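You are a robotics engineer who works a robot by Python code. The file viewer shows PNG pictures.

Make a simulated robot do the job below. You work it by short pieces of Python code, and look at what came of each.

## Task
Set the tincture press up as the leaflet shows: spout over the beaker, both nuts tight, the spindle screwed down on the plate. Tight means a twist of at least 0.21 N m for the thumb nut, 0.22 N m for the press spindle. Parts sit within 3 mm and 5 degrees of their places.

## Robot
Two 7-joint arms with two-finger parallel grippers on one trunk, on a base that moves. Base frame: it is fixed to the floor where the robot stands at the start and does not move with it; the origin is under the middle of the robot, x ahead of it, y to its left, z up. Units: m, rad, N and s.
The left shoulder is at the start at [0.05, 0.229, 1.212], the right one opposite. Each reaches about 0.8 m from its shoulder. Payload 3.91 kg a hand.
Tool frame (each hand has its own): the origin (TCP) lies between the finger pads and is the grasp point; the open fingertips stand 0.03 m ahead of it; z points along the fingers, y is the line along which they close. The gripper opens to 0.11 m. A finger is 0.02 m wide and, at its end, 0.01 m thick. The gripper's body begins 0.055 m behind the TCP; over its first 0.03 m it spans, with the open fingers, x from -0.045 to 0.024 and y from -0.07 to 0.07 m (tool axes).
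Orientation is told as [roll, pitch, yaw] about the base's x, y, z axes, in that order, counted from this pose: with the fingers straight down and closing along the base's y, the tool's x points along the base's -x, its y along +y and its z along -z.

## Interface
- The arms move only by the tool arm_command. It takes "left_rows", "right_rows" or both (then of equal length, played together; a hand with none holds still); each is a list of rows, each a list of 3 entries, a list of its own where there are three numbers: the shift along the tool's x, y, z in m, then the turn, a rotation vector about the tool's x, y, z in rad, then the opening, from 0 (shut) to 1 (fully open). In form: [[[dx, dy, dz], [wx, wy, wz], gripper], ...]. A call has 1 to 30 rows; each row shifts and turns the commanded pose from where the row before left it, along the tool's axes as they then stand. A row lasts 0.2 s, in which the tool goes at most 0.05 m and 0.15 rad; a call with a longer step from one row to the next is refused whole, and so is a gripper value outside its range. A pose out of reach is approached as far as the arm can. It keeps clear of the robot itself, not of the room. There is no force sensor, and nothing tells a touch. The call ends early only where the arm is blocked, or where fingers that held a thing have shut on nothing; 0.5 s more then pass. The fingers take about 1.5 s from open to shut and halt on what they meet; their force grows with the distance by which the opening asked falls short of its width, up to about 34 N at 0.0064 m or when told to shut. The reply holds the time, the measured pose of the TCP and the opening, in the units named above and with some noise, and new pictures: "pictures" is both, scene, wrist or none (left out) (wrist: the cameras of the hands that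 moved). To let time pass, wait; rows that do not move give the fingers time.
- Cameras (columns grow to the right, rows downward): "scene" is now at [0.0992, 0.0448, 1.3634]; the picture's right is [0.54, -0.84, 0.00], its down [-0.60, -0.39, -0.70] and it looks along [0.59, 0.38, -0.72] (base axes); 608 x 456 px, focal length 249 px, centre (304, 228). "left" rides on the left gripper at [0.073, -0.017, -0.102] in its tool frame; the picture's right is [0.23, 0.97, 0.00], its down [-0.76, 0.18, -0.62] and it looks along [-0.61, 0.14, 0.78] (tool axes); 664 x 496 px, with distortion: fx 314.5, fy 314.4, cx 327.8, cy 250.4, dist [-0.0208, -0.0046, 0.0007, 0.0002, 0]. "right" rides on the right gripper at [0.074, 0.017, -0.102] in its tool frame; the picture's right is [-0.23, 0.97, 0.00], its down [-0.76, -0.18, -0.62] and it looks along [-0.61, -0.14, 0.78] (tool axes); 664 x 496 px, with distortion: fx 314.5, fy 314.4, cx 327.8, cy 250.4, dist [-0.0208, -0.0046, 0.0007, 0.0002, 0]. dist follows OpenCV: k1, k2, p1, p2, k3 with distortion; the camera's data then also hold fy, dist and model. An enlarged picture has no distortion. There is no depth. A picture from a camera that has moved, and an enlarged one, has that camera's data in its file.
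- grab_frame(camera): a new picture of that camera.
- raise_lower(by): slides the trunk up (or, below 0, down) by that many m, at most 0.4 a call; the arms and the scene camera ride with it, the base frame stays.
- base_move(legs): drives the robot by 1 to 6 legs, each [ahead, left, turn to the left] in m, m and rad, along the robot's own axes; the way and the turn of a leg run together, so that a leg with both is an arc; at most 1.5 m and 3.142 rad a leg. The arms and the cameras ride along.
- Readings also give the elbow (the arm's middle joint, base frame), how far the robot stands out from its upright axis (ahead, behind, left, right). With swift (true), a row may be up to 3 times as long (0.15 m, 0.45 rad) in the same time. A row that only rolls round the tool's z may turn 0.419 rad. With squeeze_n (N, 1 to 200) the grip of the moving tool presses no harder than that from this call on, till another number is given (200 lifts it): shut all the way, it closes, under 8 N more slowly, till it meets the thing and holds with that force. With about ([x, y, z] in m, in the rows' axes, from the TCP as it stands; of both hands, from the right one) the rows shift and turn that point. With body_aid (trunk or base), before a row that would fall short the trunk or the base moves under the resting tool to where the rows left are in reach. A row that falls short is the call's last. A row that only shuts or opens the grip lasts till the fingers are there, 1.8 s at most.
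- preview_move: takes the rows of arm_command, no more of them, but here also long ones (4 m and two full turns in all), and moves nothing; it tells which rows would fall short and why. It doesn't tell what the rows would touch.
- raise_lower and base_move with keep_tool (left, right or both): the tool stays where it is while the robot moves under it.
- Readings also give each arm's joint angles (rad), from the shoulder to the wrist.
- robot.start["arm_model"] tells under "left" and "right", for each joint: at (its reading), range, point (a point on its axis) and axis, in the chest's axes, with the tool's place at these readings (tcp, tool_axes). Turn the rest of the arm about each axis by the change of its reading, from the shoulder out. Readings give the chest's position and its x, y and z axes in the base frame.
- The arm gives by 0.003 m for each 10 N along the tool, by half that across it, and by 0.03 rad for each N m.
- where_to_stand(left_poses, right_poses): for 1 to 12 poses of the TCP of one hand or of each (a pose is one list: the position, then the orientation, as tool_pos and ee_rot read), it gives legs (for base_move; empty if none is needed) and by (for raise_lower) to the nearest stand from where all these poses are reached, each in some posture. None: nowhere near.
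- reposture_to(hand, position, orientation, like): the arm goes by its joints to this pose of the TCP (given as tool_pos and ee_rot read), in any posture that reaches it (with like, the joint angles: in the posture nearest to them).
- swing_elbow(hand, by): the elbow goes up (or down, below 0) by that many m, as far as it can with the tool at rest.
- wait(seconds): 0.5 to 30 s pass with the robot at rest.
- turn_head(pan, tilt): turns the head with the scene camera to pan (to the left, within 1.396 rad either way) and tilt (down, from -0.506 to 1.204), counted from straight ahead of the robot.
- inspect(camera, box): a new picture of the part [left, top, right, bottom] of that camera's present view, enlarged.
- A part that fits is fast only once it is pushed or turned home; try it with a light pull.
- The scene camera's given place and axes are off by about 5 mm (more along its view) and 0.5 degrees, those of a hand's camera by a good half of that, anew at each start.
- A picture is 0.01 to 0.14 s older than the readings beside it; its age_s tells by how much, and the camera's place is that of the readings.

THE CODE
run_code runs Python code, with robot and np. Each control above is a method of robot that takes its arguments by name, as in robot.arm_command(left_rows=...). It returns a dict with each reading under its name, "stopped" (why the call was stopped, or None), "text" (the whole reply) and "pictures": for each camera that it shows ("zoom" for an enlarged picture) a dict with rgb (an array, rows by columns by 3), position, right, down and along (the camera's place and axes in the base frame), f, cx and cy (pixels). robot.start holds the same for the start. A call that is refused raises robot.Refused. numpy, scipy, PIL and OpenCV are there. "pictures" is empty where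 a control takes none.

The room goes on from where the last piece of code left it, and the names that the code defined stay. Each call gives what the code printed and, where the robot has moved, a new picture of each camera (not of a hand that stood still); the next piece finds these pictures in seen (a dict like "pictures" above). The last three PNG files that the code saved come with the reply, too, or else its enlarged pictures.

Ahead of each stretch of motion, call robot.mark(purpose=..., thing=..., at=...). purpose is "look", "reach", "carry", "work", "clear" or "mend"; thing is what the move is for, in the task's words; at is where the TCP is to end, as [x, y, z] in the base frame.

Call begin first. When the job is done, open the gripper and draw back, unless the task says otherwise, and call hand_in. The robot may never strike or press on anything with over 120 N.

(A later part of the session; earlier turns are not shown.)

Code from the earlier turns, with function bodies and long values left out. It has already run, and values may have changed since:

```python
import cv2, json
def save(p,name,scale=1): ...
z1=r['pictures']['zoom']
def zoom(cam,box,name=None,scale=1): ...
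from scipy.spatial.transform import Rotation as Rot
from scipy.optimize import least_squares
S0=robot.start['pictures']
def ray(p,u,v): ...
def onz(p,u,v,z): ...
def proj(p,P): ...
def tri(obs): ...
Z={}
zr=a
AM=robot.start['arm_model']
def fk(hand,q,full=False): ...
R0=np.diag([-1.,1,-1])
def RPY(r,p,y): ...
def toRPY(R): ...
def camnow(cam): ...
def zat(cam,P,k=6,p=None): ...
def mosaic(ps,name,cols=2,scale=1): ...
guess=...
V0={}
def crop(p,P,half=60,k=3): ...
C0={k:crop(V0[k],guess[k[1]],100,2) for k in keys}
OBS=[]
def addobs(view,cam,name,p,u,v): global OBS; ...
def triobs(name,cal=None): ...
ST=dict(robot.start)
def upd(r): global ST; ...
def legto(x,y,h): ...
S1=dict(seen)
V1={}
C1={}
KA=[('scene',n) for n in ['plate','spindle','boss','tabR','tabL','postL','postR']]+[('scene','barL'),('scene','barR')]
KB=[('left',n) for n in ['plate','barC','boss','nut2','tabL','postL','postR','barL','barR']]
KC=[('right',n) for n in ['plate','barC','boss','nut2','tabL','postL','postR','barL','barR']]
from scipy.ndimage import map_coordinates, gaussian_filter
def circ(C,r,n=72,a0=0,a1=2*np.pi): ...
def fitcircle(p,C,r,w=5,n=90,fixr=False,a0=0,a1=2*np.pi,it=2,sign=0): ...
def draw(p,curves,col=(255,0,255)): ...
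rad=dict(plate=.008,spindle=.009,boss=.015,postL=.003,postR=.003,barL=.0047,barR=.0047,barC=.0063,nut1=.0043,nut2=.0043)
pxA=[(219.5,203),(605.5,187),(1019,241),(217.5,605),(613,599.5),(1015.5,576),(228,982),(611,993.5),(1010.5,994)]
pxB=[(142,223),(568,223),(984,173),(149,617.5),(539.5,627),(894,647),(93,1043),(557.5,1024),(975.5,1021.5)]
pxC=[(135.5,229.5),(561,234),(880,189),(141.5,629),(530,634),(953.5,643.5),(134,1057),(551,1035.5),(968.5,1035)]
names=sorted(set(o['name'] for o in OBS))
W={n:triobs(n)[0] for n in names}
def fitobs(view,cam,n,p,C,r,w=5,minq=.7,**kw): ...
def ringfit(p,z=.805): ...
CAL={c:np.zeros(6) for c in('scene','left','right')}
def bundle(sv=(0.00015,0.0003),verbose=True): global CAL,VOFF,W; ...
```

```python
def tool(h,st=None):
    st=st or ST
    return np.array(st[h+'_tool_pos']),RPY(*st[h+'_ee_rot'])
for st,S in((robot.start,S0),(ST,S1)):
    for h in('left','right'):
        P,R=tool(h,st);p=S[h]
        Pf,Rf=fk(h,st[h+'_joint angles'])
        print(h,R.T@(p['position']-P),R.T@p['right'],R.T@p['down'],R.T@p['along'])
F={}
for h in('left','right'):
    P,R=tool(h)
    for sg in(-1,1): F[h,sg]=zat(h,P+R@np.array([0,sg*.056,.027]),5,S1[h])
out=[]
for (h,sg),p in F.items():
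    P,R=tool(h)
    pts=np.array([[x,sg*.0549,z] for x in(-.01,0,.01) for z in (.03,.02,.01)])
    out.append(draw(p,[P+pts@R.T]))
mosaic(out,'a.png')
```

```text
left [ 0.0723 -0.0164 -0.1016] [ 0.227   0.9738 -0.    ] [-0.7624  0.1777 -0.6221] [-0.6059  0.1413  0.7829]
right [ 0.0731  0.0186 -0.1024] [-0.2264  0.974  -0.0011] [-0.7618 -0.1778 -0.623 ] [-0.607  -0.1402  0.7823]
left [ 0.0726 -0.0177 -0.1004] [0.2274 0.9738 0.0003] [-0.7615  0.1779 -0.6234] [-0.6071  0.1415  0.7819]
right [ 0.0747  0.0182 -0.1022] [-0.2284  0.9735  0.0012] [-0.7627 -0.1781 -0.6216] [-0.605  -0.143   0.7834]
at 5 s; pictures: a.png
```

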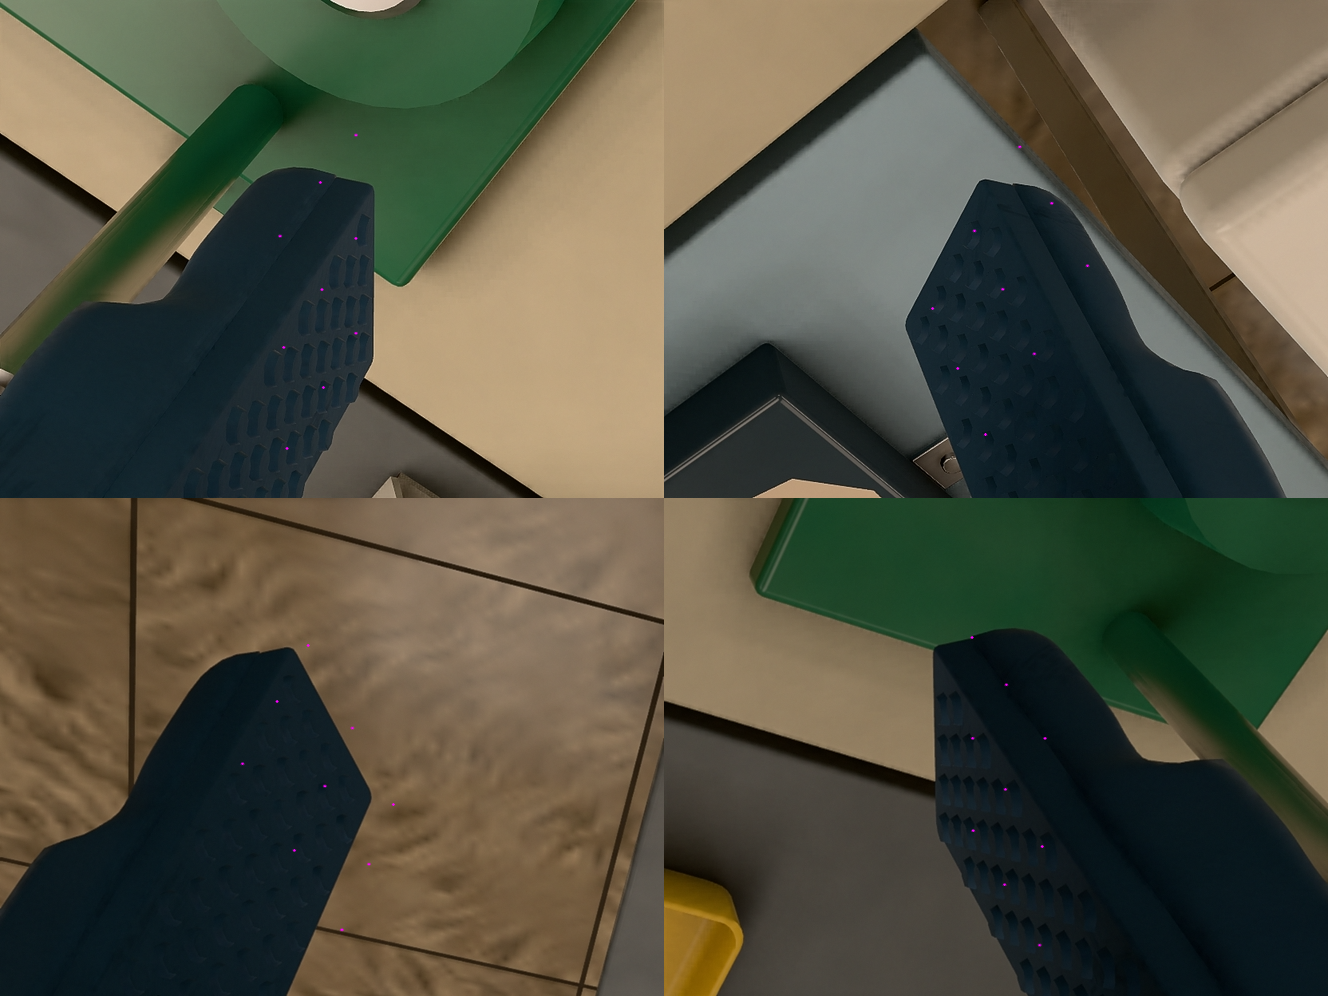

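```python
for S in(S0,S1):
    print([ (np.round(S[h]['right'][2],4),S[h]['down'][2],S[h]['along'][2]) for h in('left','right','scene')])
def mount(h):
    s=1 if h=='left' else -1
    rt=np.array([s*.2273,.9738,0]);al=np.array([-.6062,s*.1415,.7826]);rt/=np.linalg.norm(rt);al-=rt*(al@rt);al/=np.linalg.norm(al)
    return np.array([.0732,-s*.0173,-.1018]),np.stack([rt,np.cross(al,rt),al],1)
FO=[]
for (h,sg),uvs in {('left',-1):[(375,185),(374,363)],('left',1):[(317,178),(240.5,324)],('right',-1):[(293,148),(372,298)],('right',1):[(269,148),(273,328)]}.items():
    p=F[h,sg]
    for sx,(u,v) in zip((1,-1),uvs):
        d=np.array([(u-p['cx'])/p['f'],(v-p['cy'])/p['f'],1]);FO.append((h,np.array([sx,sg,1.]),d/np.linalg.norm(d)))
EQZ=[('tabL','tabR'),('postL','postR'),('nut1','nut2'),('barL','barR'),('barL','barC')]
def bundle(sv=(0.0005,0.0006),verbose=True):
    global CAL,W,VOFF,FING
    names=sorted(n for n in set(o['name'] for o in OBS) if sum(o['name']==n for o in OBS)>1)
    obs=[o for o in OBS if o['name'] in names]
    views=sorted(set((str(o['view']),o['cam']) for o in obs)); cams=['scene','left','right']
    x0=np.concatenate([np.zeros(18+6*len(views))]+[triobs(n)[0] for n in names]+[[.01,.0555,.03]]); n0=18+6*len(views)
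    ci=np.array([cams.index(o['cam']) for o in obs]); vi=np.array([views.index((str(o['view']),o['cam'])) for o in obs]); ni=np.array([names.index(o['name']) for o in obs])
    O=np.array([o['o'] for o in obs]);Rr=np.array([o['R'] for o in obs]);D=np.array([o['d'] for o in obs])
    sig=np.array([(0.0005 if o['name'].startswith('tab') else 0.00025) for o in obs])
    MT={h:mount(h) for h in('left','right')}
    def parts(x):
        c=x[:18].reshape(3,6);v=x[18:n0].reshape(-1,6);X=x[n0:].reshape(-1,3)
        e=c[ci]+v[vi]
        pc=np.einsum('nji,nj->ni',Rr,X[ni]-O)-e[:,:3]
        pc=Rot.from_rotvec(-e[:,3:]).apply(pc)
        fe=[]
        for h,sg,d in FO:
            cc=c[cams.index(h)];t,Rm=MT[h];q=Rm.T@(sg*X[-1]-t)-cc[:3];q=q-np.cross(cc[3:],q);fe.append(q/np.linalg.norm(q)-d)
        return c,v,X,(pc/np.linalg.norm(pc,axis=1)[:,None]-D),np.array(fe)
    def res(x):
        c,v,X,e,fe=parts(x)
        pr=c/np.array([[.004,.004,.006,.006,.006,.006],[.002,.002,.0035,.0035,.0035,.0035],[.002,.002,.0035,.0035,.0035,.0035]])
        g=lambda n:X[names.index(n)]
        ex=[(g(a)[2]-g(b)[2])/2e-4 for a,b in EQZ]
        ex+=list(((g('postL')+g('postR'))/2-g('boss'))[:2]/1e-4)+list((X[-1]-[.01,.0555,.03])/[.001,.0007,.0006])
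        return np.concatenate([(e/sig[:,None]).ravel(),pr.ravel(),(v/np.repeat(sv,3)).ravel(),ex,fe.ravel()/.001])
    o=least_squares(res,x0,x_scale=1e-3,loss='soft_l1',f_scale=2)
    c,v,X,e,fe=parts(o.x); cov=np.linalg.inv(o.jac.T@o.jac); sd=np.sqrt(np.diag(cov))
    CAL={k:c[i] for i,k in enumerate(cams)}; VOFF={k:v[i] for i,k in enumerate(views)}; FING=X[-1]
    for i,n in enumerate(names): W[n]=X[i]
    if verbose:
        print('cost',o.cost,'nobs',len(obs),'rms mrad',1e3*np.sqrt((e**2).sum(1).mean()),'finger',X[-1],1e3*np.sqrt((fe**2).sum(1).mean()))
        for i,k in enumerate(cams): print(k,np.round(c[i]*1e3,1),np.round(sd[6*i:6*i+6]*1e3,1))
        for i,n in enumerate(names): print(n,X[i],np.round(sd[n0+3*i:n0+3*i+3]*1e3,1))
        for ob,ee in zip(obs,e):
            if np.linalg.norm(ee)>8e-4: print('  big',ob['view'],ob['cam'],ob['name'],np.round(ee*1e3,2))
bundle()
for k,v in VOFF.items(): print(k,np.round(v*1e3,2))
print(np.linalg.norm(W['postL']-W['postR']),np.linalg.norm(W['barL']-W['barR']))
```

```text
[(np.float64(-0.0002), np.float64(0.6229), np.float64(-0.7823)), (np.float64(0.0009), np.float64(0.6222), np.float64(-0.7829)), (np.float64(0.0), np.float64(-0.6957), np.float64(-0.7183))]
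[(np.float64(-0.0001), np.float64(0.6226), np.float64(-0.7825)), (np.float64(-0.001), np.float64(0.6224), np.float64(-0.7828)), (np.float64(-0.0002), np.float64(-0.6957), np.float64(-0.7183))]
cost 17.44693548884837 nobs 54 rms mrad 0.11933141228960055 finger [0.0096 0.0554 0.0301] 0.5175477557306865
scene [-1.7  1.  -3.   2.4  1.3 -4.1] [0.6 0.8 1.1 1.  0.9 0.9]
left [ 0.4 -2.3 -7.4 -1.2 -0.3  2.5] [0.2 0.4 1.  0.8 1.  0.9]
right [ 3.5 -0.2 -4.9  2.5 -2.9 -1.8] [0.2 0.4 1.  0.9 1.  0.8]
barC [0.8533 0.2641 0.8141] [0.8 0.6 1.4]
barL [0.8263 0.3447 0.8142] [0.8 0.5 1.3]
barR [0.8803 0.1835 0.8141] [0.8 0.6 1.4]
boss [0.6547 0.2446 0.8646] [0.5 0.4 1.2]
nut1 [0.4232 0.4267 0.8135] [0.5 0.5 1.3]
nut2 [0.7627 0.3189 0.8134] [0.7 0.5 1.3]
plate [0.454  0.1764 0.8288] [0.5 0.4 1.2]
postL [0.649  0.3294 1.0116] [0.5 0.4 1.1]
postR [0.6606 0.1599 1.0116] [0.5 0.5 1.1]
ring [0.5629 0.2383 0.817 ] [0.5 0.4 1.2]
spindle [0.5183 0.4564 0.9011] [0.6 0.5 1.2]
tabL [0.6462 0.3664 0.8071] [0.6 0.5 1.3]
tabR [0.6632 0.1231 0.8071] [0.6 0.5 1.3]
('0', 'left') [ 0.18 -0.4   0.06  0.07 -0.1   0.74]
('0', 'right') [-0.51 -0.26  0.27 -0.03 -0.53 -0.21]
('0', 'scene') [ 0.1  -0.16  0.25  0.   -0.12  0.11]
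('1', 'left') [-0.2   0.3  -0.77 -0.11  0.08 -0.61]
('1', 'right') [0.73 0.12 0.12 0.12 0.4  0.28]
('1', 'scene') [-0.13  0.17 -0.28  0.02  0.13 -0.15]
0.1698931847848389 0.17000037212916544
at 5 s; pictures: none, as the robot has not moved
```

```python
def fix(p,cam,view=None):
    e=CAL[cam]+(VOFF.get((str(view),cam),0) if view is not None else 0)
    R=Rot.from_matrix(np.stack([p['right'],p['down'],p['along']],1)).as_matrix()
    q=dict(p);q['position']=np.array(p['position'])+R@e[:3];R2=R@Rot.from_rotvec(e[3:]).as_matrix()
    q['right'],q['down'],q['along']=R2.T
    return q
def circ3(p,uvs,z):
    Q=np.array([onz(p,u,v,z) for u,v in uvs])[:,:2]
    o=least_squares(lambda x:np.linalg.norm(Q-x[:2],axis=1)-x[2],[*Q.mean(0),.03]);return np.array([*o.x[:2],z]),o.x[2]
pb=fix(V1['left','basket'],'left',1); ps=fix(V0['scene','basket'],'scene',0)
for z in(.865,.87,.875,.88):
    C,rr=circ3(pb,[(1036-664,99),(1142-664,205),(945-664,401),(840-664,300)],z); a_=fitcircle(pb,C,rr,4,sign=1)
    C,rr=circ3(ps,[(915-608,622-456),(966-608,645-456),(915-608,667-456),(882-608,660-456)],z); b_=fitcircle(ps,C,rr,3,sign=1)
    print(a_,b_)
pk=fix(V1['left','beaker'],'left',1)
for z in(.835,.84,.845,.85): print(circ3(pk,[(431,75),(454,140),(420,232),(360,300),(290,328),(235,310),(216,266)],z))
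pl=fix(Z['l_pan'],'left',0); ps2=fix(V0['scene','pan'],'scene',0)
mosaic([crop(pl,[.52,.62,.82],180,2),crop(ps2,[.52,.62,.82],180,2)],'a.png')
L1=fix(S1['left'],'left',1)
print('leaflet top R',tri([(fix(z1,'scene',0),514,97),(fix(zr,'right',0),838/1.5,669/1.5),(L1,404,144.5)]))
print(onz(L1,566,0,1.057),onz(L1,404,144.5,1.057))
```

```text
(array([0.885, 0.49 , 0.865]), np.float64(0.031138678156707168), 1.0) (array([0.8884, 0.4924, 0.865 ]), np.float64(0.03088362660517788), 0.8444444444444444)
(array([0.8824, 0.4892, 0.87  ]), np.float64(0.03076011203918698), 1.0) (array([0.8804, 0.4879, 0.87  ]), np.float64(0.030574687179544726), 0.8444444444444444)
(array([0.8798, 0.4885, 0.875 ]), np.float64(0.030381545921657732), 1.0) (array([0.8725, 0.4834, 0.875 ]), np.float64(0.030265747754531693), 0.8444444444444444)
(array([0.8771, 0.4878, 0.88  ]), np.float64(0.03000297980674343), 1.0) (array([0.8646, 0.479 , 0.88  ]), np.float64(0.02995680832977157), 0.8444444444444444)
(array([0.855 , 0.5977, 0.835 ]), np.float64(0.023242402715335977))
(array([0.8529, 0.5958, 0.84  ]), np.float64(0.022979045444007473))
(array([0.8508, 0.594 , 0.845 ]), np.float64(0.022715688172536972))
(array([0.8487, 0.5921, 0.85  ]), np.float64(0.022452330901123484))
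leaflet top R (array([0.7636, 0.4165, 1.0615]), [0.001, 0.0004, 0.001])
[0.7574 0.5315 1.057 ] [0.7648 0.417  1.057 ]
at 5 s; pictures: a.png
```

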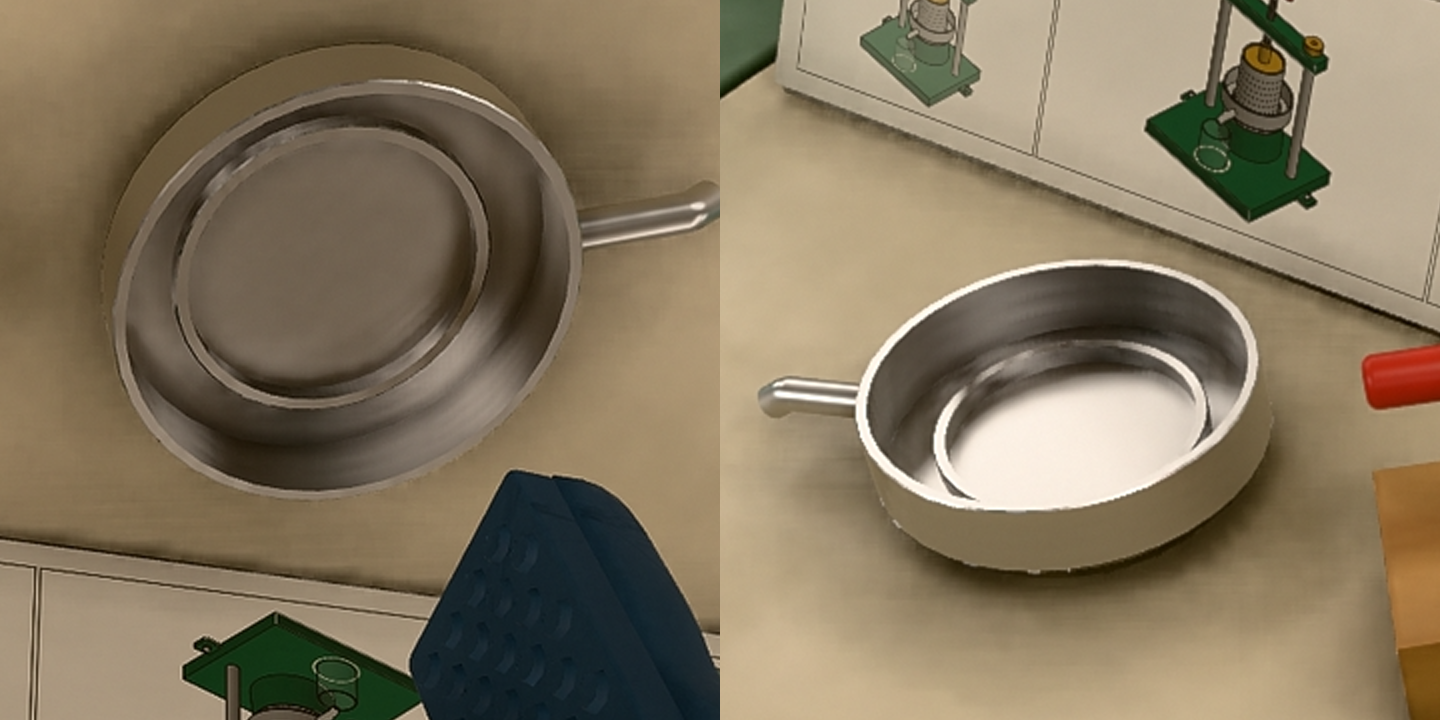

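```python
ca=crop(pl,[.52,.62,.82],180,2);cb=crop(ps2,[.52,.62,.82],180,2)
def circN(views,z0):
    def res(x): return np.concatenate([np.linalg.norm(np.array([onz(p,u,v,x[2]) for u,v in uvs])[:,:2]-x[:2],axis=1)-x[3] for p,uvs in views])
    C,r=circ3(views[0][0],views[0][1],z0);o=least_squares(res,[*C,r],x_scale=1e-3);return o.x,np.abs(o.fun).max()
print('pan rim',circN([(ca,[(395,79),(583,250),(305,498),(113,330),(200,157),(520,116)]),(cb,[(856-720,410),(1100-720,260),(1258-720,355),(1020-720,511),(950-720,301),(1200-720,457)])],.83))
print('pan ring',circN([(ca,[(360,125),(490,245),(305,408),(178,295),(230,180)]),(cb,[(934-720,440),(1095-720,339),(1209-720,410),(1000-720,365)])],.81))
print('spout knee',tri([(ca,697,211),(cb,784-720,394)]),'tip',tri([(ca,708,199),(cb,772-720,402)]))
pa=fix(Z['s_front'],'scene',0);pb_=fix(Z['l_front'],'left',0)
print('bag top',circN([(pa,np.array([(482,205),(562,265),(478,327),(400,268)])/1.7),(pb_,np.array([(465,363),(556,455),(490,527),(398,432)])/1.5)],.85))
print('plate disc',circN([(pa,np.array([(848,460),(949,550),(853,631),(747,540)])/1.7),(pb_,np.array([(115,237),(241,370),(180,435),(48,300)])/1.5)],.80))
print('bag seam',circ3(pa,np.array([(390,335),(420,389),(482,405),(545,385),(578,335)])/1.7,.825))
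p=fix(V1['left','boss'],'left',1)
print('boss outer',fitcircle(p,W['boss']-[0,0,.003],.02,5))
print('pedestal',circN([(p,[(119,660-498),(390,934-498),(551,770-498),(200,850-498)]),(fix(V0['scene','boss'],'scene',0),[(205,716-456),(292,662-456),(384,724-456),(297,780-456)])],.857))
print('bar corner bottom',tri([(fix(C1['scene','barL'],'scene',1),587-400,1100-800),(fix(C0['scene','nut2'],'scene',0),100,938-800)]))
print('bar corner top',tri([(fix(C1['scene','barL'],'scene',1),582-400,1060-800),(fix(C0['scene','nut2'],'scene',0),102.5,899-800),(fix(C1['left','barL'],'left',1),542-400,826-800)]),onz(fix(C1['left','barL'],'left',1),743-400,942-800,.8141))
print('ring r',ringfit(fix(V1['left','ring'],'left',1),.817))
```

```text
pan rim (array([0.5012, 0.606 , 0.8312, 0.0546]), np.float64(0.0015419696383157933))
pan ring (array([0.5015, 0.6063, 0.8153, 0.0377]), np.float64(0.0007373270910548402))
spout knee (array([0.4665, 0.6846, 0.8154]), [0.0002, 0.0002]) tip (array([0.4636, 0.6868, 0.8135]), [0.0, 0.0])
bag top (array([0.4453, 0.3006, 0.8604, 0.0239]), np.float64(0.00018074927751812395))
plate disc (array([0.4539, 0.1768, 0.8046, 0.0298]), np.float64(0.0001185032546219128))
bag seam (array([0.4485, 0.303 , 0.825 ]), np.float64(0.029059068691931686))
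boss outer (array([0.6547, 0.2447, 0.8616]), np.float64(0.01999148265607244), 0.9777777777777777)
pedestal (array([0.6547, 0.2448, 0.8567, 0.0459]), np.float64(0.0002743184294638837))
bar corner bottom (array([0.8063, 0.3585, 0.7987]), [0.0001, 0.0001])
bar corner top (array([0.8057, 0.3584, 0.8139]), [0.0011, 0.0005, 0.0006]) [0.8338 0.3682 0.8141]
ring r (array([0.5629, 0.2383, 0.817 ]), np.float64(0.02686720469757407), 6605)
at 5 s; pictures: none, as the robot has not moved
```

```python
ZT=0.7985
def chest(st=None):
    st=st or ST
    return np.array(st['chest position']),np.array(st['chest axes']).T
def armpts(h,q,st=None):
    c,Rc=chest(st);P,R,pts,axs=fk(h,q,True);return c+Rc@P,Rc@R,c+pts@Rc.T,axs@Rc.T
pz=fix(zoom('scene',[0,0,260,170]),'scene',1)
P,R,pts,axs=armpts('left',ST['left_joint angles']); print(P,pts)
seg=lambda a,b,n=20:np.linspace(a,b,n)
save(draw(pz,[seg(pts[3],pts[5],31),seg(pts[5],P,20)]),'a.png',2)
pz2=fix(zoom('scene',[350,0,608,240]),'scene',1)
P2,R2,pts2,axs2=armpts('right',ST['right_joint angles'])
save(draw(pz2,[seg(pts2[3],pts2[5],31),seg(pts2[5],P2,20)]),'b.png',2)
print('counter corner',tri([(fix(z1,'scene',0),608,150),(L1,483,219)]), tri([(fix(S0['scene'],'scene',0),341,132),(L1,483,219)]))
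```

```text
[0.7289 0.3764 1.1718] [[0.3115 0.4982 1.2135]
 [0.3648 0.5345 1.2135]
 [0.4373 0.576  1.2542]
 [0.616  0.6551 1.3509]
 [0.6635 0.5699 1.3605]
 [0.7288 0.3765 1.3618]
 [0.7288 0.3765 1.3068]]
counter corner (array([0.9788, 0.4242, 0.9301]), [0.0068, 0.0068]) (array([0.9671, 0.4306, 0.9341]), [0.002, 0.002])
at 5 s; pictures: a.png, b.png
```

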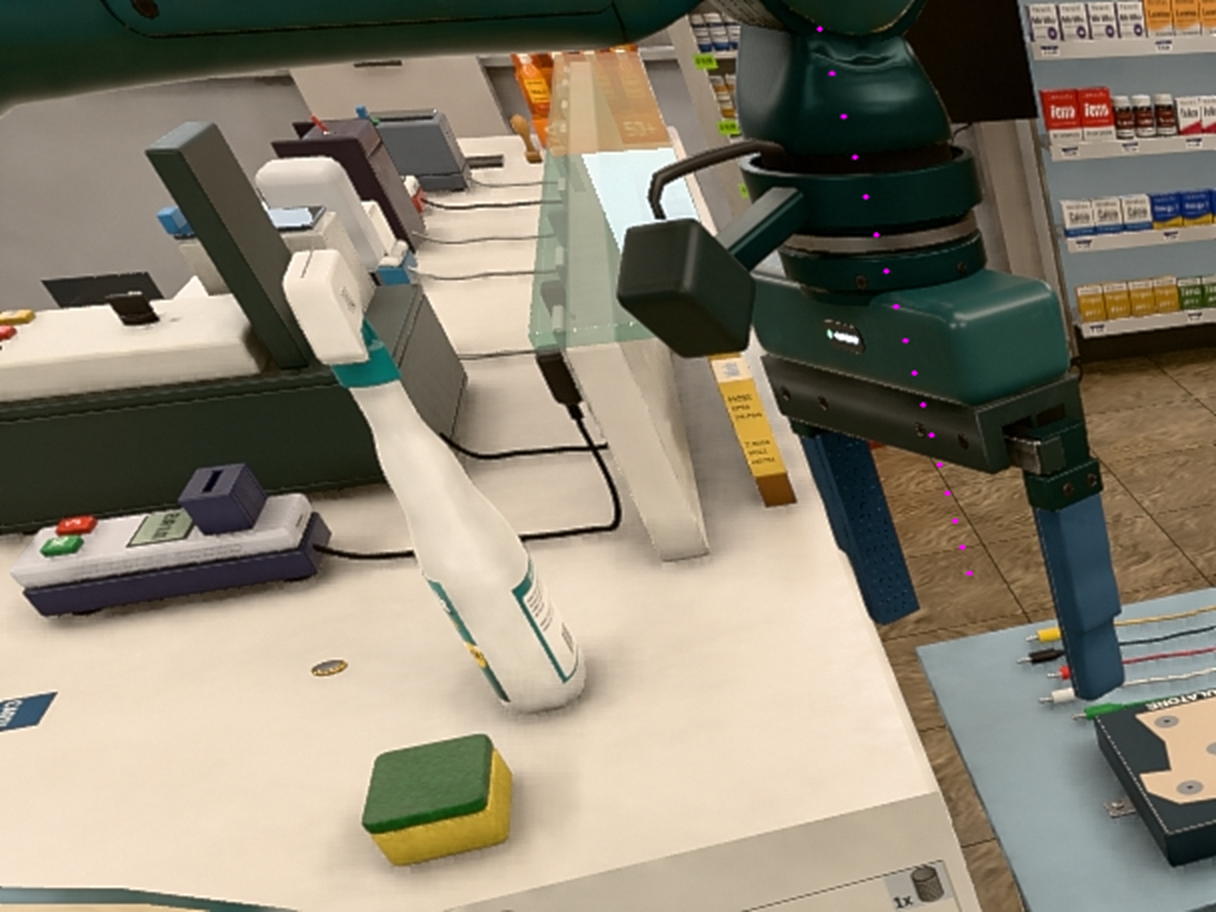

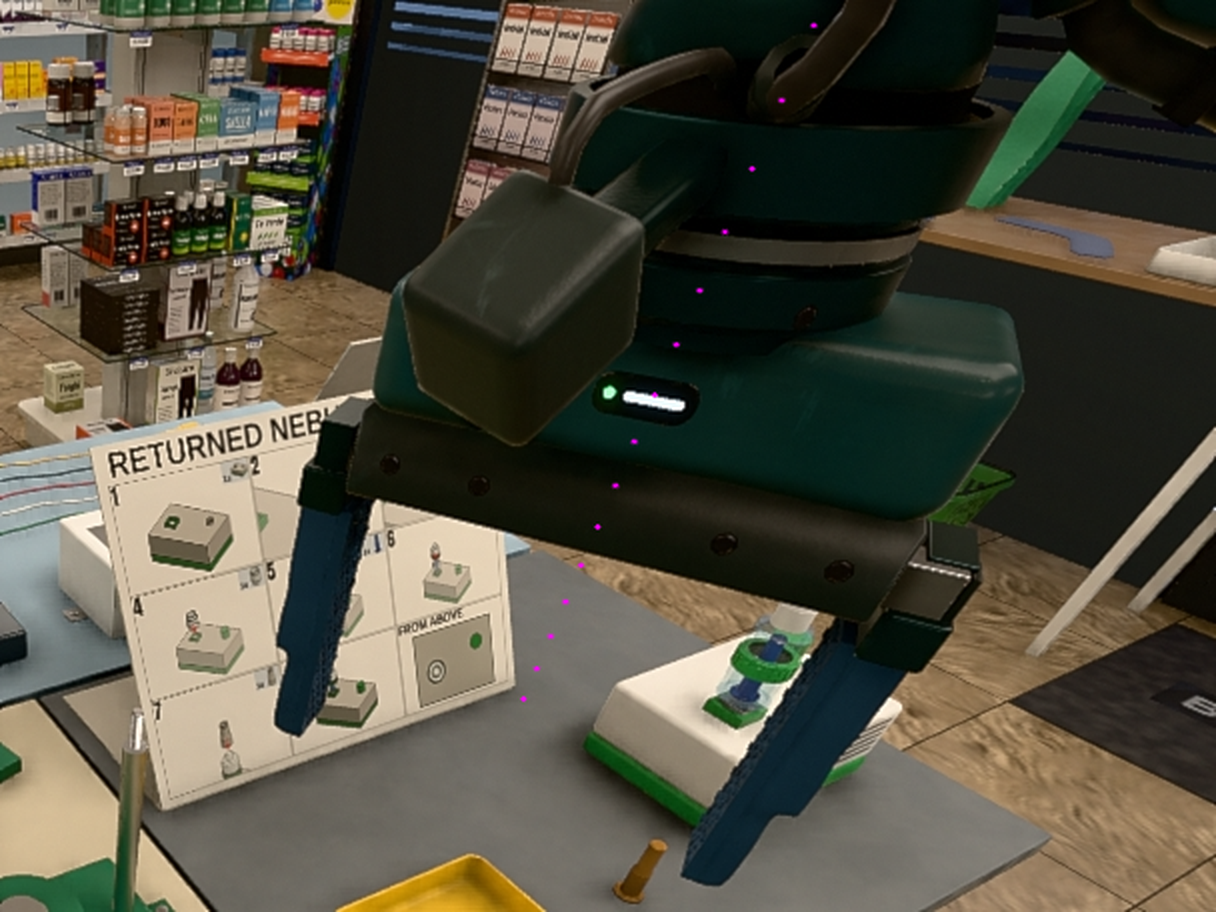

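```python
def raydist(p,u,v,a,b):
    o,d=ray(p,u,v);e=(b-a)/np.linalg.norm(b-a);n=np.cross(d,e);n/=np.linalg.norm(n)
    s=np.linalg.lstsq(np.stack([d,-e],1),a-o,rcond=None)[0]
    return round(abs((o-a)@n),4),round(s[1],4)
for u,v in[(2,108),(100,85),(300,68),(500,53),(620,45),(680,18),(740,28)]: print('forearm',raydist(pz,u/2,v/2,pts[5],pts[4]))
for u,v in[(920,5),(738,110),(948,110),(742,170),(978,170),(782,250),(985,250),(618,285),(700,356),(628,228)]: print('hand',raydist(pz,u/2,v/2,P,pts[5]))
print('counter edge',[onz(L1,u,v,.934) for u,v in[(483,219),(570,152),(660,84)]])
Sc1=fix(S1['scene'],'scene',1)
print('sponge',onz(pz,440/2,850/2,.934),'bottle',onz(pz,540/2,690/2,.934))
print('neb leaflet',onz(pz2,163/2,808/2,.7985),onz(pz2,516/2,686/2,.7985),onz(pz2,90/2,448/2,1.06))
pv=robot.preview_move(left_rows=[[[0,0,-0.02],[0,0,0],1.0]]);print(pv)
```

```text
forearm (np.float64(0.0335), np.float64(0.1863))
forearm (np.float64(0.0309), np.float64(0.1675))
forearm (np.float64(0.0304), np.float64(0.129))
forearm (np.float64(0.0303), np.float64(0.0854))
forearm (np.float64(0.0303), np.float64(0.0562))
forearm (np.float64(0.0257), np.float64(0.0383))
forearm (np.float64(0.0285), np.float64(0.0234))
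hand (np.float64(0.0296), np.float64(0.1648))
hand (np.float64(0.029), np.float64(0.1428))
hand (np.float64(0.0308), np.float64(0.1406))
hand (np.float64(0.0333), np.float64(0.1288))
hand (np.float64(0.0359), np.float64(0.1254))
hand (np.float64(0.0294), np.float64(0.1081))
hand (np.float64(0.0326), np.float64(0.1041))
hand (np.float64(0.0784), np.float64(0.1043))
hand (np.float64(0.0638), np.float64(0.0829))
hand (np.float64(0.0696), np.float64(0.1176))
counter edge [array([0.9691, 0.4291, 0.934 ]), array([0.952 , 0.5437, 0.934 ]), array([0.9403, 0.6383, 0.934 ])]
sponge [1.0373 0.721  0.934 ] bottle [1.2428 0.6827 0.934 ]
neb leaflet [0.7768 0.0628 0.7985] [ 0.8024 -0.3585  0.7985] [0.9274 0.0737 1.06  ]
{'stopped': None, 'text': 'every row is in reach', 'every row is in reach': '', 'pictures': {}}
at 5 s; pictures: scene
```

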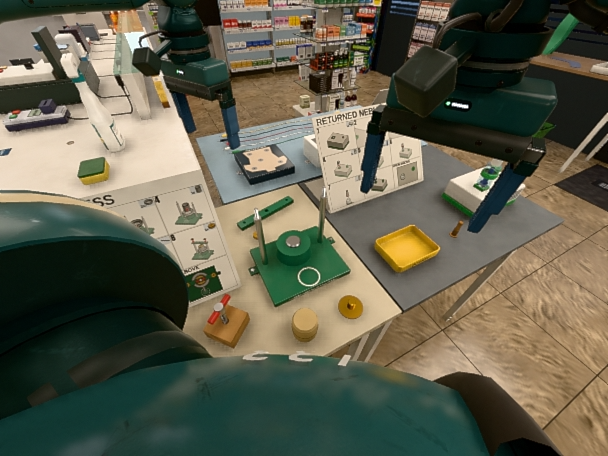

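```python
LIM=np.array(AM['left']['range'])
def Rx(a): return Rot.from_rotvec([a,0,0]).as_matrix()
def Ry(a): return Rot.from_rotvec([0,a,0]).as_matrix()
def Rz(a): return Rot.from_rotvec([0,0,a]).as_matrix()
wrap=lambda a:(a+np.pi)%(2*np.pi)-np.pi
def ik_all(h,P,R,psi,ch=None):
    """all 4 branches for swivel psi (0 = elbow up, + = outward)"""
    c,Rc=ch or chest(); s=1 if h=='left' else -1
    Pw=Rc.T@(P-R[:,2]*.19-c)-np.array([.05,s*.229,0]); Rt=Rc.T@R@R0.T
    L1_,L2_=np.hypot(.02,.31),np.hypot(.02,.30); d=np.linalg.norm(Pw)
    cs=(d*d-L1_**2-L2_**2)/(2*L1_*L2_)
    if abs(cs)>1: return []
    q4=np.arccos(cs)+np.arctan2(.02,.31)+np.arctan2(.02,.30)
    E0=np.array([.02,0,-.31]); W0=E0+Ry(-q4)@np.array([-.02,0,-.30])
    a0=W0/d; b0=E0-a0*(E0@a0); b0/=np.linalg.norm(b0)
    a=Pw/d; up=np.array([0,0,1.])-a*a[2]; up/=np.linalg.norm(up); out=s*np.cross(up,a)
    b=np.cos(psi)*up+np.sin(psi)*out
    Rs=np.stack([a,b,np.cross(a,b)],1)@np.stack([a0,b0,np.cross(a0,b0)],1).T
    e=Rot.from_matrix(Rs).as_euler('YXZ'); w=Rot.from_matrix((Rs@Ry(-q4)).T@Rt).as_euler('ZYZ')
    sols=[]
    for ee in(e,[e[0]+np.pi,np.pi-e[1],e[2]+np.pi]):
        for ww in(w,[w[0]+np.pi,-w[1],w[2]+np.pi]):
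            sols.append(wrap(np.array([-ee[0],s*ee[1],s*ee[2],q4,s*ww[0],-ww[1],s*ww[2]])))
    return sols
margin=lambda q:float(np.min(np.minimum(q-LIM[:,0],LIM[:,1]-q)))
def swivel(h,q):
    P,R,pts,ax=fk(h,q,True);s=1 if h=='left' else -1
    a=pts[5]-pts[1];a/=np.linalg.norm(a);up=np.array([0,0,1.])-a*a[2]; up/=np.linalg.norm(up);b=pts[3]-pts[1]
    return np.arctan2(b@(s*np.cross(up,a)),b@up)
for h in('left','right'):
    q=ST[h+'_joint angles'];ps_=swivel(h,q);print(h,ps_,q);print(np.array(ik_all(h,*tool(h),ps_)))
TA=np.arctan2(W['postR'][0]-W['postL'][0],W['postL'][1]-W['postR'][1]);print('table angle',TA,np.arctan2(*(W['boss']-W['ring'])[[1,0]]))
ex=np.array([np.cos(TA),np.sin(TA),0]);ey=np.array([-np.sin(TA),np.cos(TA),0]);ez=np.array([0,0,1.])
def boxd(X,o,axes,lo,hi):
    L=(X-o)@np.array(axes).T; return np.linalg.norm(L-np.clip(L,lo,hi),axis=1)
def segd(X,a,b):
    t=np.clip((X-a)@(b-a)/((b-a)@(b-a)),0,1);return np.linalg.norm(X-a-t[:,None]*(b-a),axis=1)
LT=np.array([.7636,.4165,1.0615]);lu=np.array([.7636,.4165,1.0615])-np.array([.6175,.4065,.7985]);lu/=np.linalg.norm(lu)
OBST={'leaflet':lambda X:boxd(X,LT,[lu,ey,np.cross(lu,ey)],[-.31,0,-.003],[0,.425,.003]),
 'counter':lambda X:boxd(X,np.array([.967,.429,.934]),[[.99,.137,0],[-.137,.99,0],ez],[0,0,-1],[2,1,0]),
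 'neb':lambda X:boxd(X,np.array([.925,.074,1.0615]),[lu,ey,np.cross(lu,ey)],[-.31,-.425,-.003],[0,0,.003]),
 'postL':lambda X:segd(X,W['postL'],W['postL']-[0,0,.2])-.008,'postR':lambda X:segd(X,W['postR'],W['postR']-[0,0,.2])-.008}
def body(h,q,ch=None):
    c,Rc=ch or chest();P,R,pts,ax=fk(h,q,True);P=c+Rc@P;R=Rc@R;pts=c+pts@Rc.T;s=1 if h=='left' else -1
    B={'upper':(seg(pts[1],pts[3],12),.055),'elbow':(seg(pts[3],pts[4],5),.048),'fore':(seg(pts[4],pts[5],15),.033),'wrist':(seg(pts[5],P-R[:,2]*.11,8),.036)}
    g=np.array([[x,y,z] for x in(-.04,-.01,.02) for y in np.linspace(-.066,.066,9) for z in(-.059,-.08,-.1)]);B['body']=(P+g@R.T,.004)
    B['cam']=(P+np.array([[.082,-s*.019,-.112]])@R.T,.027)
    return B
def clear(h,q,ch=None):
    best=(9,)
    for bn,(X,r) in body(h,q,ch).items():
        for on,f in OBST.items():
            d=f(X).min()-r
            if d<best[0]: best=(round(float(d),3),bn,on)
    return best
def scan(h,P,R,ch=None,psis=np.radians([-30,0,20,40,60,80,100,120])):
    for psi in psis:
        for q in ik_all(h,np.array(P,float),R,psi,ch):
            if margin(q)>-.0: print('  ',round(np.degrees(psi)),np.round(q,2),round(margin(q),2),clear(h,q,ch))
print('beaker');scan('left',[.85,.594,.853],RPY(0,0,-1.5))
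print('beaker above');scan('left',[.85,.594,1.15],RPY(0,0,-1.5))
print('ring');scan('left',[.563,.238,.87],RPY(0,0,-.3))
```

```text
left 1.2724858426981345 [-0.159, 2.03, 0.269, 1.742, 2.032, -1.576, 0.272]
[[ 2.9768  1.1132 -2.8705  1.7379  2.03   -1.5768  0.2685]
 [ 2.9768  1.1132 -2.8705  1.7379 -1.1116  1.5768 -2.8731]
 [-0.1648  2.0284  0.2711  1.7379  2.03   -1.5768  0.2685]
 [-0.1648  2.0284  0.2711  1.7379 -1.1116  1.5768 -2.8731]]
right 1.6305471640899083 [1.826, 0.063, -1.237, 1.613, -1.286, 1.897, -1.501]
[[ 1.824   0.0655 -1.24    1.6132  1.8515 -1.8958  1.6358]
 [ 1.824   0.0655 -1.24    1.6132 -1.2901  1.8958 -1.5058]
 [-1.3176  3.0761  1.9016  1.6132  1.8515 -1.8958  1.6358]
 [-1.3176  3.0761  1.9016  1.6132 -1.2901  1.8958 -1.5058]]
table angle 0.06842188415769858 0.06860804866515735
beaker
   -30 [ 1.86  0.78  2.43  1.25 -2.34 -0.72 -2.09] 0.13 (0.022, 'body', 'counter')
   -30 [1.86 0.78 2.43 1.25 0.8  0.72 1.05] 0.13 (0.022, 'body', 'counter')
   0 [-1.01  2.12 -0.49  1.25  0.    0.6   1.52] 0.14 (0.022, 'body', 'counter')
   20 [-0.82  1.93 -0.38  1.25  2.58 -0.66 -1.28] 0.28 (0.022, 'body', 'counter')
   20 [-0.82  1.93 -0.38  1.25 -0.56  0.66  1.86] 0.33 (0.022, 'body', 'counter')
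   40 [-0.55  1.75 -0.36  1.25  2.14 -0.8  -1.06] 0.61 (0.022, 'body', 'counter')
   40 [-0.55  1.75 -0.36  1.25 -1.    0.8   2.08] 0.61 (0.022, 'body', 'counter')
   60 [ 1.5   1.62 -2.12  1.25  1.79 -0.99 -0.96] 0.45 (0.013, 'fore', 'leaflet')
   60 [ 1.5   1.62 -2.12  1.25 -1.35  0.99  2.18] 0.45 (0.013, 'fore', 'leaflet')
   80 [-0.67  1.35  0.34  1.25  1.5  -1.2  -0.94] 0.49 (-0.007, 'fore', 'leaflet')
   80 [-0.67  1.35  0.34  1.25 -1.64  1.2   2.2 ] 0.49 (-0.007, 'fore', 'leaflet')
   100 [-0.43  1.16  0.4   1.25  1.23 -1.4  -0.99] 0.6 (-0.031, 'fore', 'leaflet')
   100 [-0.43  1.16  0.4   1.25 -1.91  1.4   2.16] 0.6 (-0.031, 'fore', 'leaflet')
   120 [-0.24  0.98  0.53  1.25  0.96 -1.59 -1.08] 0.42 (-0.031, 'fore', 'leaflet')
   120 [-0.24  0.98  0.53  1.25 -2.18  1.59  2.06] 0.42 (-0.031, 'fore', 'leaflet')
beaker above
   -30 [ 2.47  0.44  1.89  1.33 -2.6  -1.24 -1.96] 0.26 (0.146, 'body', 'leaflet')
   -30 [2.47 0.44 1.89 1.33 0.54 1.24 1.18] 0.5 (0.146, 'body', 'leaflet')
   0 [2.8  0.58 2.15 1.33 0.   1.15 1.52] 0.17 (0.146, 'body', 'leaflet')
   0 [-0.34  2.56 -0.99  1.33  0.    1.15  1.52] 0.01 (0.146, 'body', 'leaflet')
   20 [-0.14  2.43 -0.84  1.33  2.78 -1.19 -1.39] 0.09 (0.146, 'body', 'leaflet')
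   20 [-0.14  2.43 -0.84  1.33 -0.36  1.19  1.75] 0.13 (0.146, 'body', 'leaflet')
   40 [ 0.07  2.28 -0.71  1.33  2.44 -1.3  -1.19] 0.29 (0.146, 'body', 'leaflet')
   40 [ 0.07  2.28 -0.71  1.33 -0.7   1.3   1.95] 0.29 (0.146, 'body', 'leaflet')
   60 [ 0.3   2.11 -0.61  1.33  2.14 -1.46 -1.05] 0.45 (0.146, 'body', 'leaflet')
   60 [ 0.3   2.11 -0.61  1.33 -1.    1.46  2.1 ] 0.45 (0.146, 'body', 'leaflet')
   80 [ 0.57  1.94 -0.58  1.33  1.86 -1.66 -0.95] 0.35 (0.146, 'body', 'leaflet')
   80 [ 0.57  1.94 -0.58  1.33 -1.28  1.66  2.19] 0.35 (0.146, 'body', 'leaflet')
   100 [ 1.05  1.77 -0.76  1.33  1.6  -1.88 -0.92] 0.13 (0.146, 'body', 'leaflet')
   100 [ 1.05  1.77 -0.76  1.33 -1.54  1.88  2.22] 0.13 (0.146, 'body', 'leaflet')
ring
   60 [ 1.75  0.76 -2.33  1.9   1.49 -0.92  1.79] 0.23 (0.037, 'body', 'postL')
   60 [ 1.75  0.76 -2.33  1.9  -1.65  0.92 -1.35] 0.23 (0.037, 'body', 'postL')
   80 [ 1.39  0.9  -1.86  1.9   1.32 -1.21  1.73] 0.62 (0.037, 'body', 'postL')
   80 [ 1.39  0.9  -1.86  1.9  -1.83  1.21 -1.41] 0.62 (0.037, 'body', 'postL')
   100 [ 0.94  0.9  -1.29  1.9   1.14 -1.48  1.63] 0.53 (0.035, 'fore', 'postL')
   100 [ 0.94  0.9  -1.29  1.9  -2.    1.48 -1.51] 0.53 (0.035, 'fore', 'postL')
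   120 [ 0.58  0.76 -0.81  1.9   0.94 -1.73  1.49] 0.28 (0.03, 'fore', 'postL')
   120 [ 0.58  0.76 -0.81  1.9  -2.21  1.73 -1.65] 0.28 (0.03, 'fore', 'postL')
at 5 s; pictures: none, as the robot has not moved
```

```python
print('park');scan('right',[.42,.01,1.09],RPY(0,-.8,.75))
for n,P,y in [('basket',[.883,.49,.87],-1.5),('bar',[.853,.264,.832],-1.25),('nut2',[.763,.319,.833],-1.0),('pan',[.52,.56,.847],-1.0),('nut1',[.423,.427,.833],-1.0),('bag',[.445,.30,.875],-1),('spindle',[.518,.456,.915],-1)]:
    print(n);scan('left',P,RPY(0,0,y),psis=np.radians([30,60,80,100]))
```

```text
park
   40 [ 2.12  0.29 -2.48  1.41  0.13  0.87  1.5 ] 0.08 (0.316, 'body', 'postR')
   60 [ 1.95  0.44 -2.15  1.41  2.82 -0.89 -1.35] 0.04 (0.316, 'body', 'postR')
   60 [ 1.95  0.44 -2.15  1.41 -0.32  0.89  1.79] 0.42 (0.316, 'body', 'postR')
   80 [ 1.72  0.53 -1.77  1.41  2.42 -1.01 -1.11] 0.45 (0.316, 'body', 'postR')
   80 [ 1.72  0.53 -1.77  1.41 -0.73  1.01  2.03] 0.8 (0.316, 'body', 'postR')
   100 [ 1.46  0.53 -1.37  1.41  2.08 -1.19 -0.95] 0.78 (0.316, 'body', 'postR')
   100 [ 1.46  0.53 -1.37  1.41 -1.06  1.19  2.19] 0.81 (0.316, 'body', 'postR')
   120 [ 1.23  0.44 -0.99  1.41  1.79 -1.4  -0.86] 0.61 (0.316, 'body', 'postR')
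   120 [ 1.23  0.44 -0.99  1.41 -1.35  1.4   2.28] 0.61 (0.316, 'body', 'postR')
basket
   30 [-1.15  2.03  0.13  1.09  2.43 -0.83 -1.05] 0.0 (0.004, 'body', 'counter')
   30 [-1.15  2.03  0.13  1.09 -0.71  0.83  2.09] 0.0 (0.004, 'body', 'counter')
   60 [ 1.58  1.35 -2.17  1.09  1.87 -1.05 -0.86] 0.4 (0.004, 'body', 'counter')
   60 [ 1.58  1.35 -2.17  1.09 -1.27  1.05  2.28] 0.4 (0.004, 'body', 'counter')
   80 [ 0.75  1.35 -1.05  1.09  1.56 -1.24 -0.83] 0.77 (0.004, 'body', 'counter')
   80 [ 0.75  1.35 -1.05  1.09 -1.58  1.24  2.31] 0.69 (0.004, 'body', 'counter')
   100 [ 0.34  1.22 -0.36  1.09  1.27 -1.42 -0.86] 0.59 (-0.01, 'fore', 'leaflet')
   100 [ 0.34  1.22 -0.36  1.09 -1.87  1.42  2.28] 0.59 (-0.01, 'fore', 'leaflet')
bar
   60 [ 1.36  0.74 -2.02  0.66  1.96 -1.09 -0.42] 0.55 (0.016, 'elbow', 'leaflet')
   60 [ 1.36  0.74 -2.02  0.66 -1.18  1.09  2.72] 0.28 (0.016, 'elbow', 'leaflet')
   80 [ 1.21  0.76 -1.59  0.66  1.62 -1.2  -0.39] 0.62 (-0.002, 'elbow', 'leaflet')
   80 [ 1.21  0.76 -1.59  0.66 -1.52  1.2   2.75] 0.25 (-0.002, 'elbow', 'leaflet')
   100 [ 1.06  0.74 -1.15  0.66  1.3  -1.32 -0.4 ] 0.62 (-0.009, 'elbow', 'leaflet')
   100 [ 1.06  0.74 -1.15  0.66 -1.84  1.32  2.74] 0.26 (-0.009, 'elbow', 'leaflet')
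nut2
   60 [ 1.56  1.06 -2.21  1.41  1.69 -0.93  0.28] 0.36 (0.002, 'fore', 'leaflet')
   60 [ 1.56  1.06 -2.21  1.41 -1.45  0.93 -2.86] 0.14 (0.002, 'fore', 'leaflet')
   80 [ 1.09  1.13 -1.52  1.41  1.42 -1.16  0.28] 0.85 (-0.01, 'fore', 'leaflet')
   80 [ 1.09  1.13 -1.52  1.41 -1.72  1.16 -2.86] 0.14 (-0.01, 'fore', 'leaflet')
   100 [ 0.65  1.04 -0.86  1.41  1.18 -1.38  0.21] 0.63 (-0.014, 'fore', 'leaflet')
   100 [ 0.65  1.04 -0.86  1.41 -1.96  1.38 -2.93] 0.07 (-0.014, 'fore', 'leaflet')
pan
   30 [ 0.25  1.85 -1.48  2.48  0.54 -0.7   1.14] 0.03 (0.054, 'body', 'leaflet')
   30 [ 0.25  1.85 -1.48  2.48 -2.6   0.7  -2.  ] 0.03 (0.054, 'body', 'leaflet')
   60 [ 1.49  2.08 -2.46  2.48  0.75 -1.01  0.61] 0.03 (0.054, 'body', 'leaflet')
   60 [ 1.49  2.08 -2.46  2.48 -2.39  1.01 -2.54] 0.03 (0.054, 'body', 'leaflet')
   100 [-1.12  0.52  0.55  2.48  0.72 -1.47  0.09] 0.03 (0.054, 'body', 'leaflet')
nut1
bag
   60 [ 1.77  0.63 -2.41  2.29  1.18 -0.94  1.7 ] 0.16 (0.118, 'body', 'postL')
   60 [ 1.77  0.63 -2.41  2.29 -1.97  0.94 -1.45] 0.16 (0.118, 'body', 'postL')
   80 [ 1.43  0.82 -2.03  2.29  1.11 -1.23  1.55] 0.22 (0.088, 'upper', 'leaflet')
   80 [ 1.43  0.82 -2.03  2.29 -2.03  1.23 -1.6 ] 0.22 (0.088, 'upper', 'leaflet')
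   100 [ 0.97  0.88 -1.52  2.29  1.01 -1.51  1.39] 0.22 (0.05, 'upper', 'leaflet')
   100 [ 0.97  0.88 -1.52  2.29 -2.13  1.51 -1.76] 0.22 (0.05, 'upper', 'leaflet')
spindle
at 5 s; pictures: none, as the robot has not moved
```

```python
from scipy.spatial.transform import Slerp
from scipy.ndimage import gaussian_filter1d
def campose(h,p):
    t,Rm=mount(h);R=Rot.from_matrix(np.stack([p['right'],p['down'],p['along']],1)).as_matrix()@Rm.T
    return np.array(p['position'])-R@t,R
def est(h,p=None):
    p=p or camnow(h);P1,R1=tool(h);P2,R2=campose(h,p)
    return (P1+P2)/2,Rot.from_matrix([R1,R2]).mean().as_matrix()
CMD={h:[*est(h,S1[h]),1.0] for h in('left','right')}
for h in CMD: CMD[h][1]=RPY(0,0,-.9735); print(h,CMD[h][0],toRPY(est(h,S1[h])[1]))
def dense(h,wps,v=.035,w=.12,blend=.35,start=None):
    P,R,g=start or CMD[h];Ps=[P];Qs=[Rot.from_matrix(R).as_quat()];G=[g]
    for wp in wps:
        P2=np.array(wp[0],float);R2=R if wp[1] is None else wp[1];g2=g if len(wp)<3 or wp[2] is None else wp[2];vv=wp[3] if len(wp)>3 else v
        rv=Rot.from_matrix(R.T@R2).as_rotvec();T=max(np.linalg.norm(P2-P)/vv,np.linalg.norm(rv)/w,.05);n=int(np.ceil(T*20))
        for s in np.linspace(0,1,n+1)[1:]:
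            q=Rot.from_matrix(R@Rot.from_rotvec(rv*s).as_matrix()).as_quat();q*=np.sign(q@Qs[-1]);Ps.append(P+(P2-P)*s);Qs.append(q);G.append(g+(g2-g)*s)
        P,R,g=P2,R2,g2
    A=np.c_[Ps,Qs,G];sg=max(blend*40,1e-3);pad=int(2*sg)+1
    A=gaussian_filter1d(np.r_[[A[0]]*pad,A,[A[-1]]*pad],sg,axis=0,mode='nearest',truncate=2)
    return A
def poses(A,n=None):
    n=n or int(np.ceil((len(A)-1)/20));t=np.linspace(0,len(A)-1,n+1)[1:]
    B=np.stack([np.interp(t,np.arange(len(A)),A[:,k]) for k in range(8)],1)
    return [(b[:3],Rot.from_quat(b[3:7]).as_matrix(),float(np.clip(b[7],0,1))) for b in B]
def rows_of(h,ps):
    P,R,g=CMD[h];rows=[]
    for P2,R2,g2 in ps:
        rows.append([[float(x) for x in R.T@(P2-P)],[float(x) for x in Rot.from_matrix(R.T@R2).as_rotvec()],round(g2,4)]);P,R=P2,R2
    return rows
def plan(left=None,right=None,**kw):
    A={h:dense(h,w_,**kw) for h,w_ in(('left',left),('right',right)) if w_}
    n=max(int(np.ceil((len(a)-1)/20)) for a in A.values())
    return {h:poses(a,n) for h,a in A.items()}
def preview(pl):
    k=int(np.ceil(len(next(iter(pl.values())))/30))
    return len(next(iter(pl.values()))),robot.preview_move(**{h+'_rows':rows_of(h,ps[::-1][::k][::-1]) for h,ps in pl.items()})['text']
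def report(hs=('left','right')):
    for h in hs:
        P,R=tool(h);q=ST[h+'_joint angles']
        print(h,'pos',P,'rpy',ST[h+'_ee_rot'],'w',ST[h+'_gripper_width'],'| err mm',np.round((P-CMD[h][0])*1e3,1),'mrad',np.round(Rot.from_matrix(R@CMD[h][1].T).as_rotvec()*1e3,1))
        print('    q',q,'psi',round(np.degrees(swivel(h,q))),'elbow',ST[h+'_elbow'],clear(h,q),'chest',ST['chest position'],'t',ST['t'])
def run(pl,**kw):
    n=len(next(iter(pl.values())))
    for i in range(0,n,30):
        r=upd(robot.arm_command(**{h+'_rows':rows_of(h,ps[i:i+30]) for h,ps in pl.items()},**kw))
        for h,ps in pl.items(): CMD[h]=list(ps[i:i+30][-1])
        if r['stopped']:
            print('STOPPED',r['text']);break
    report(pl.keys());return r
def simulate(h,ps,psi=None,ch=None,every=1):
    q=np.array(ST[h+'_joint angles']);p0=swivel(h,q)
    for i,(P,R,g) in enumerate(ps):
        so=ik_all(h,P,R,p0 if psi is None else np.radians(psi),ch)
        if not so: print(i,'far');continue
        q=min(so,key=lambda s_:np.abs(wrap(s_-q)).sum())
        if i%every==0 or i==len(ps)-1: print(i,np.round(P,3),np.round(q,2),round(margin(q),2),clear(h,q,ch))
def tilt(az,a): return Rot.from_rotvec(a*np.array([np.sin(az),-np.cos(az),0])).as_matrix()
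def vcam(h,P,R):
    t,Rm=mount(h);Rc=R@Rm;return dict(position=P+R@t,right=Rc[:,0],down=Rc[:,1],along=Rc[:,2],f=314.5,cx=327.8,cy=250.4)
PP=np.array([W['ring'],W['boss'],W['postL'],W['postR'],W['boss']+[0,0,.22]])
for az,a,yw in[(1.0,1.0,-.97),(1.0,1.0,-.7),(1.1,1.05,-.8)]:
    Rp=tilt(az,a)@RPY(0,0,yw);Pp=np.array([.43,.03,1.10]);print(az,a,yw,Rp[:,2],'\n',proj(vcam('right',Pp,Rp),PP).round().tolist(),vcam('right',Pp,Rp)['position']);scan('right',Pp,Rp,psis=np.radians([93,115]))
```

```text
left [0.7301 0.3762 1.17  ] [-0.      0.0004 -0.974 ]
right [0.3875 0.1883 1.2086] [-0.0005 -0.0003 -0.9736]
1.0 1.0 -0.97 [ 0.4546  0.7081 -0.5403] 
 [[268.0, 123.0], [337.0, 131.0], [424.0, 21.0], [428.0, 161.0], [492.0, 59.0]] [0.3456 0.0109 1.1924]
   93 [ 1.52  0.44 -1.52  1.22  2.48 -1.27  0.62] 0.38 (0.298, 'body', 'postR')
   93 [ 1.52  0.44 -1.52  1.22 -0.66  1.27 -2.52] 0.48 (0.298, 'body', 'postR')
   115 [ 1.29  0.39 -1.11  1.22  2.13 -1.43  0.77] 0.58 (0.298, 'body', 'postR')
   115 [ 1.29  0.39 -1.11  1.22 -1.01  1.43 -2.37] 0.58 (0.298, 'body', 'postR')
1.0 1.0 -0.7 [ 0.4546  0.7081 -0.5403] 
 [[256.0, 104.0], [323.0, 132.0], [428.0, 54.0], [404.0, 184.0], [481.0, 107.0]] [0.3323 0.008  1.1774]
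   93 [ 1.52  0.44 -1.52  1.22  2.48 -1.27  0.35] 0.38 (0.301, 'body', 'postR')
   93 [ 1.52  0.44 -1.52  1.22 -0.66  1.27 -2.79] 0.21 (0.301, 'body', 'postR')
   115 [ 1.29  0.39 -1.11  1.22  2.13 -1.43  0.5 ] 0.58 (0.301, 'body', 'postR')
   115 [ 1.29  0.39 -1.11  1.22 -1.01  1.43 -2.64] 0.36 (0.301, 'body', 'postR')
1.1 1.05 -0.8 [ 0.3935  0.7731 -0.4976] 
 [[265.0, 142.0], [331.0, 159.0], [421.0, 69.0], [416.0, 194.0], [481.0, 109.0]] [ 0.3422 -0.0021  1.1854]
   93 [ 1.51  0.39 -1.52  1.11  2.55 -1.38  0.44] 0.31 (0.295, 'body', 'postR')
   93 [ 1.51  0.39 -1.52  1.11 -0.59  1.38 -2.71] 0.3 (0.295, 'body', 'postR')
   115 [ 1.3   0.34 -1.12  1.11  2.2  -1.53  0.58] 0.48 (0.295, 'body', 'postR')
   115 [ 1.3   0.34 -1.12  1.11 -0.94  1.53 -2.56] 0.44 (0.295, 'body', 'postR')
at 5 s; pictures: none, as the robot has not moved
```

```python
Rp=tilt(1.05,.98)@RPY(0,0,-.88);Pp=np.array([.425,-.015,1.09])
print(proj(vcam('right',Pp,Rp),PP).round().tolist())
RB=RPY(0,0,-1.48)
pl=plan(left=[([.848,.594,1.125],RB,.66)],right=[(Pp,Rp,1.0)])
pv=preview(pl);print(pv)
simulate('left',pl['left'],every=3)
if pv[1].startswith('every'):
    robot.mark(purpose='reach',thing='beaker',at=[.85,.594,.853])
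    r=run(pl)
```

```text
[[287.0, 95.0], [354.0, 111.0], [450.0, 4.0], [444.0, 138.0], [516.0, 39.0]]
(12, 'every row is in reach')
0 [0.731 0.378 1.17 ] [-0.16  2.03  0.26  1.74  2.03 -1.57  0.26] 0.43 (0.162, 'body', 'leaflet')
3 [0.762 0.434 1.158] [ 0.11  2.   -0.07  1.71  2.   -1.56 -0.04] 0.45 (0.15, 'body', 'leaflet')
6 [0.803 0.511 1.142] [ 0.38  2.   -0.43  1.6   1.97 -1.54 -0.46] 0.46 (0.134, 'body', 'leaflet')
9 [0.842 0.582 1.127] [ 0.51  1.98 -0.64  1.41  1.93 -1.54 -0.87] 0.47 (0.122, 'body', 'leaflet')
11 [0.848 0.594 1.125] [ 0.53  1.97 -0.67  1.37  1.93 -1.54 -0.94] 0.47 (0.121, 'body', 'leaflet')
left pos [0.8494 0.5955 1.1239] rpy [-0.002, -0.001, -1.479] w 0.0717 | err mm [ 1.4  1.5 -1.1] mrad [-1.2  1.9  1. ]
    q [0.653, 1.92, -0.695, 1.368, 1.845, -1.614, -0.92] psi 80 elbow [0.5842, 0.736, 1.2976] (0.122, 'body', 'leaflet') chest [0.1475, 0.4474, 1.2134] t 7.8
right pos [ 0.4252 -0.0143  1.0892] rpy [0.949, 0.299, -0.727] w 0.1096 | err mm [ 0.2  0.7 -0.8] mrad [1.7 2.1 0. ]
    q [1.316, 0.316, -1.063, 0.962, -1.042, 1.607, -2.571] psi 118 elbow [0.0872, -0.009, 1.146] (0.321, 'body', 'postR') chest [0.1475, 0.4474, 1.2134] t 7.8
at 8 s; pictures: scene, right, left
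```

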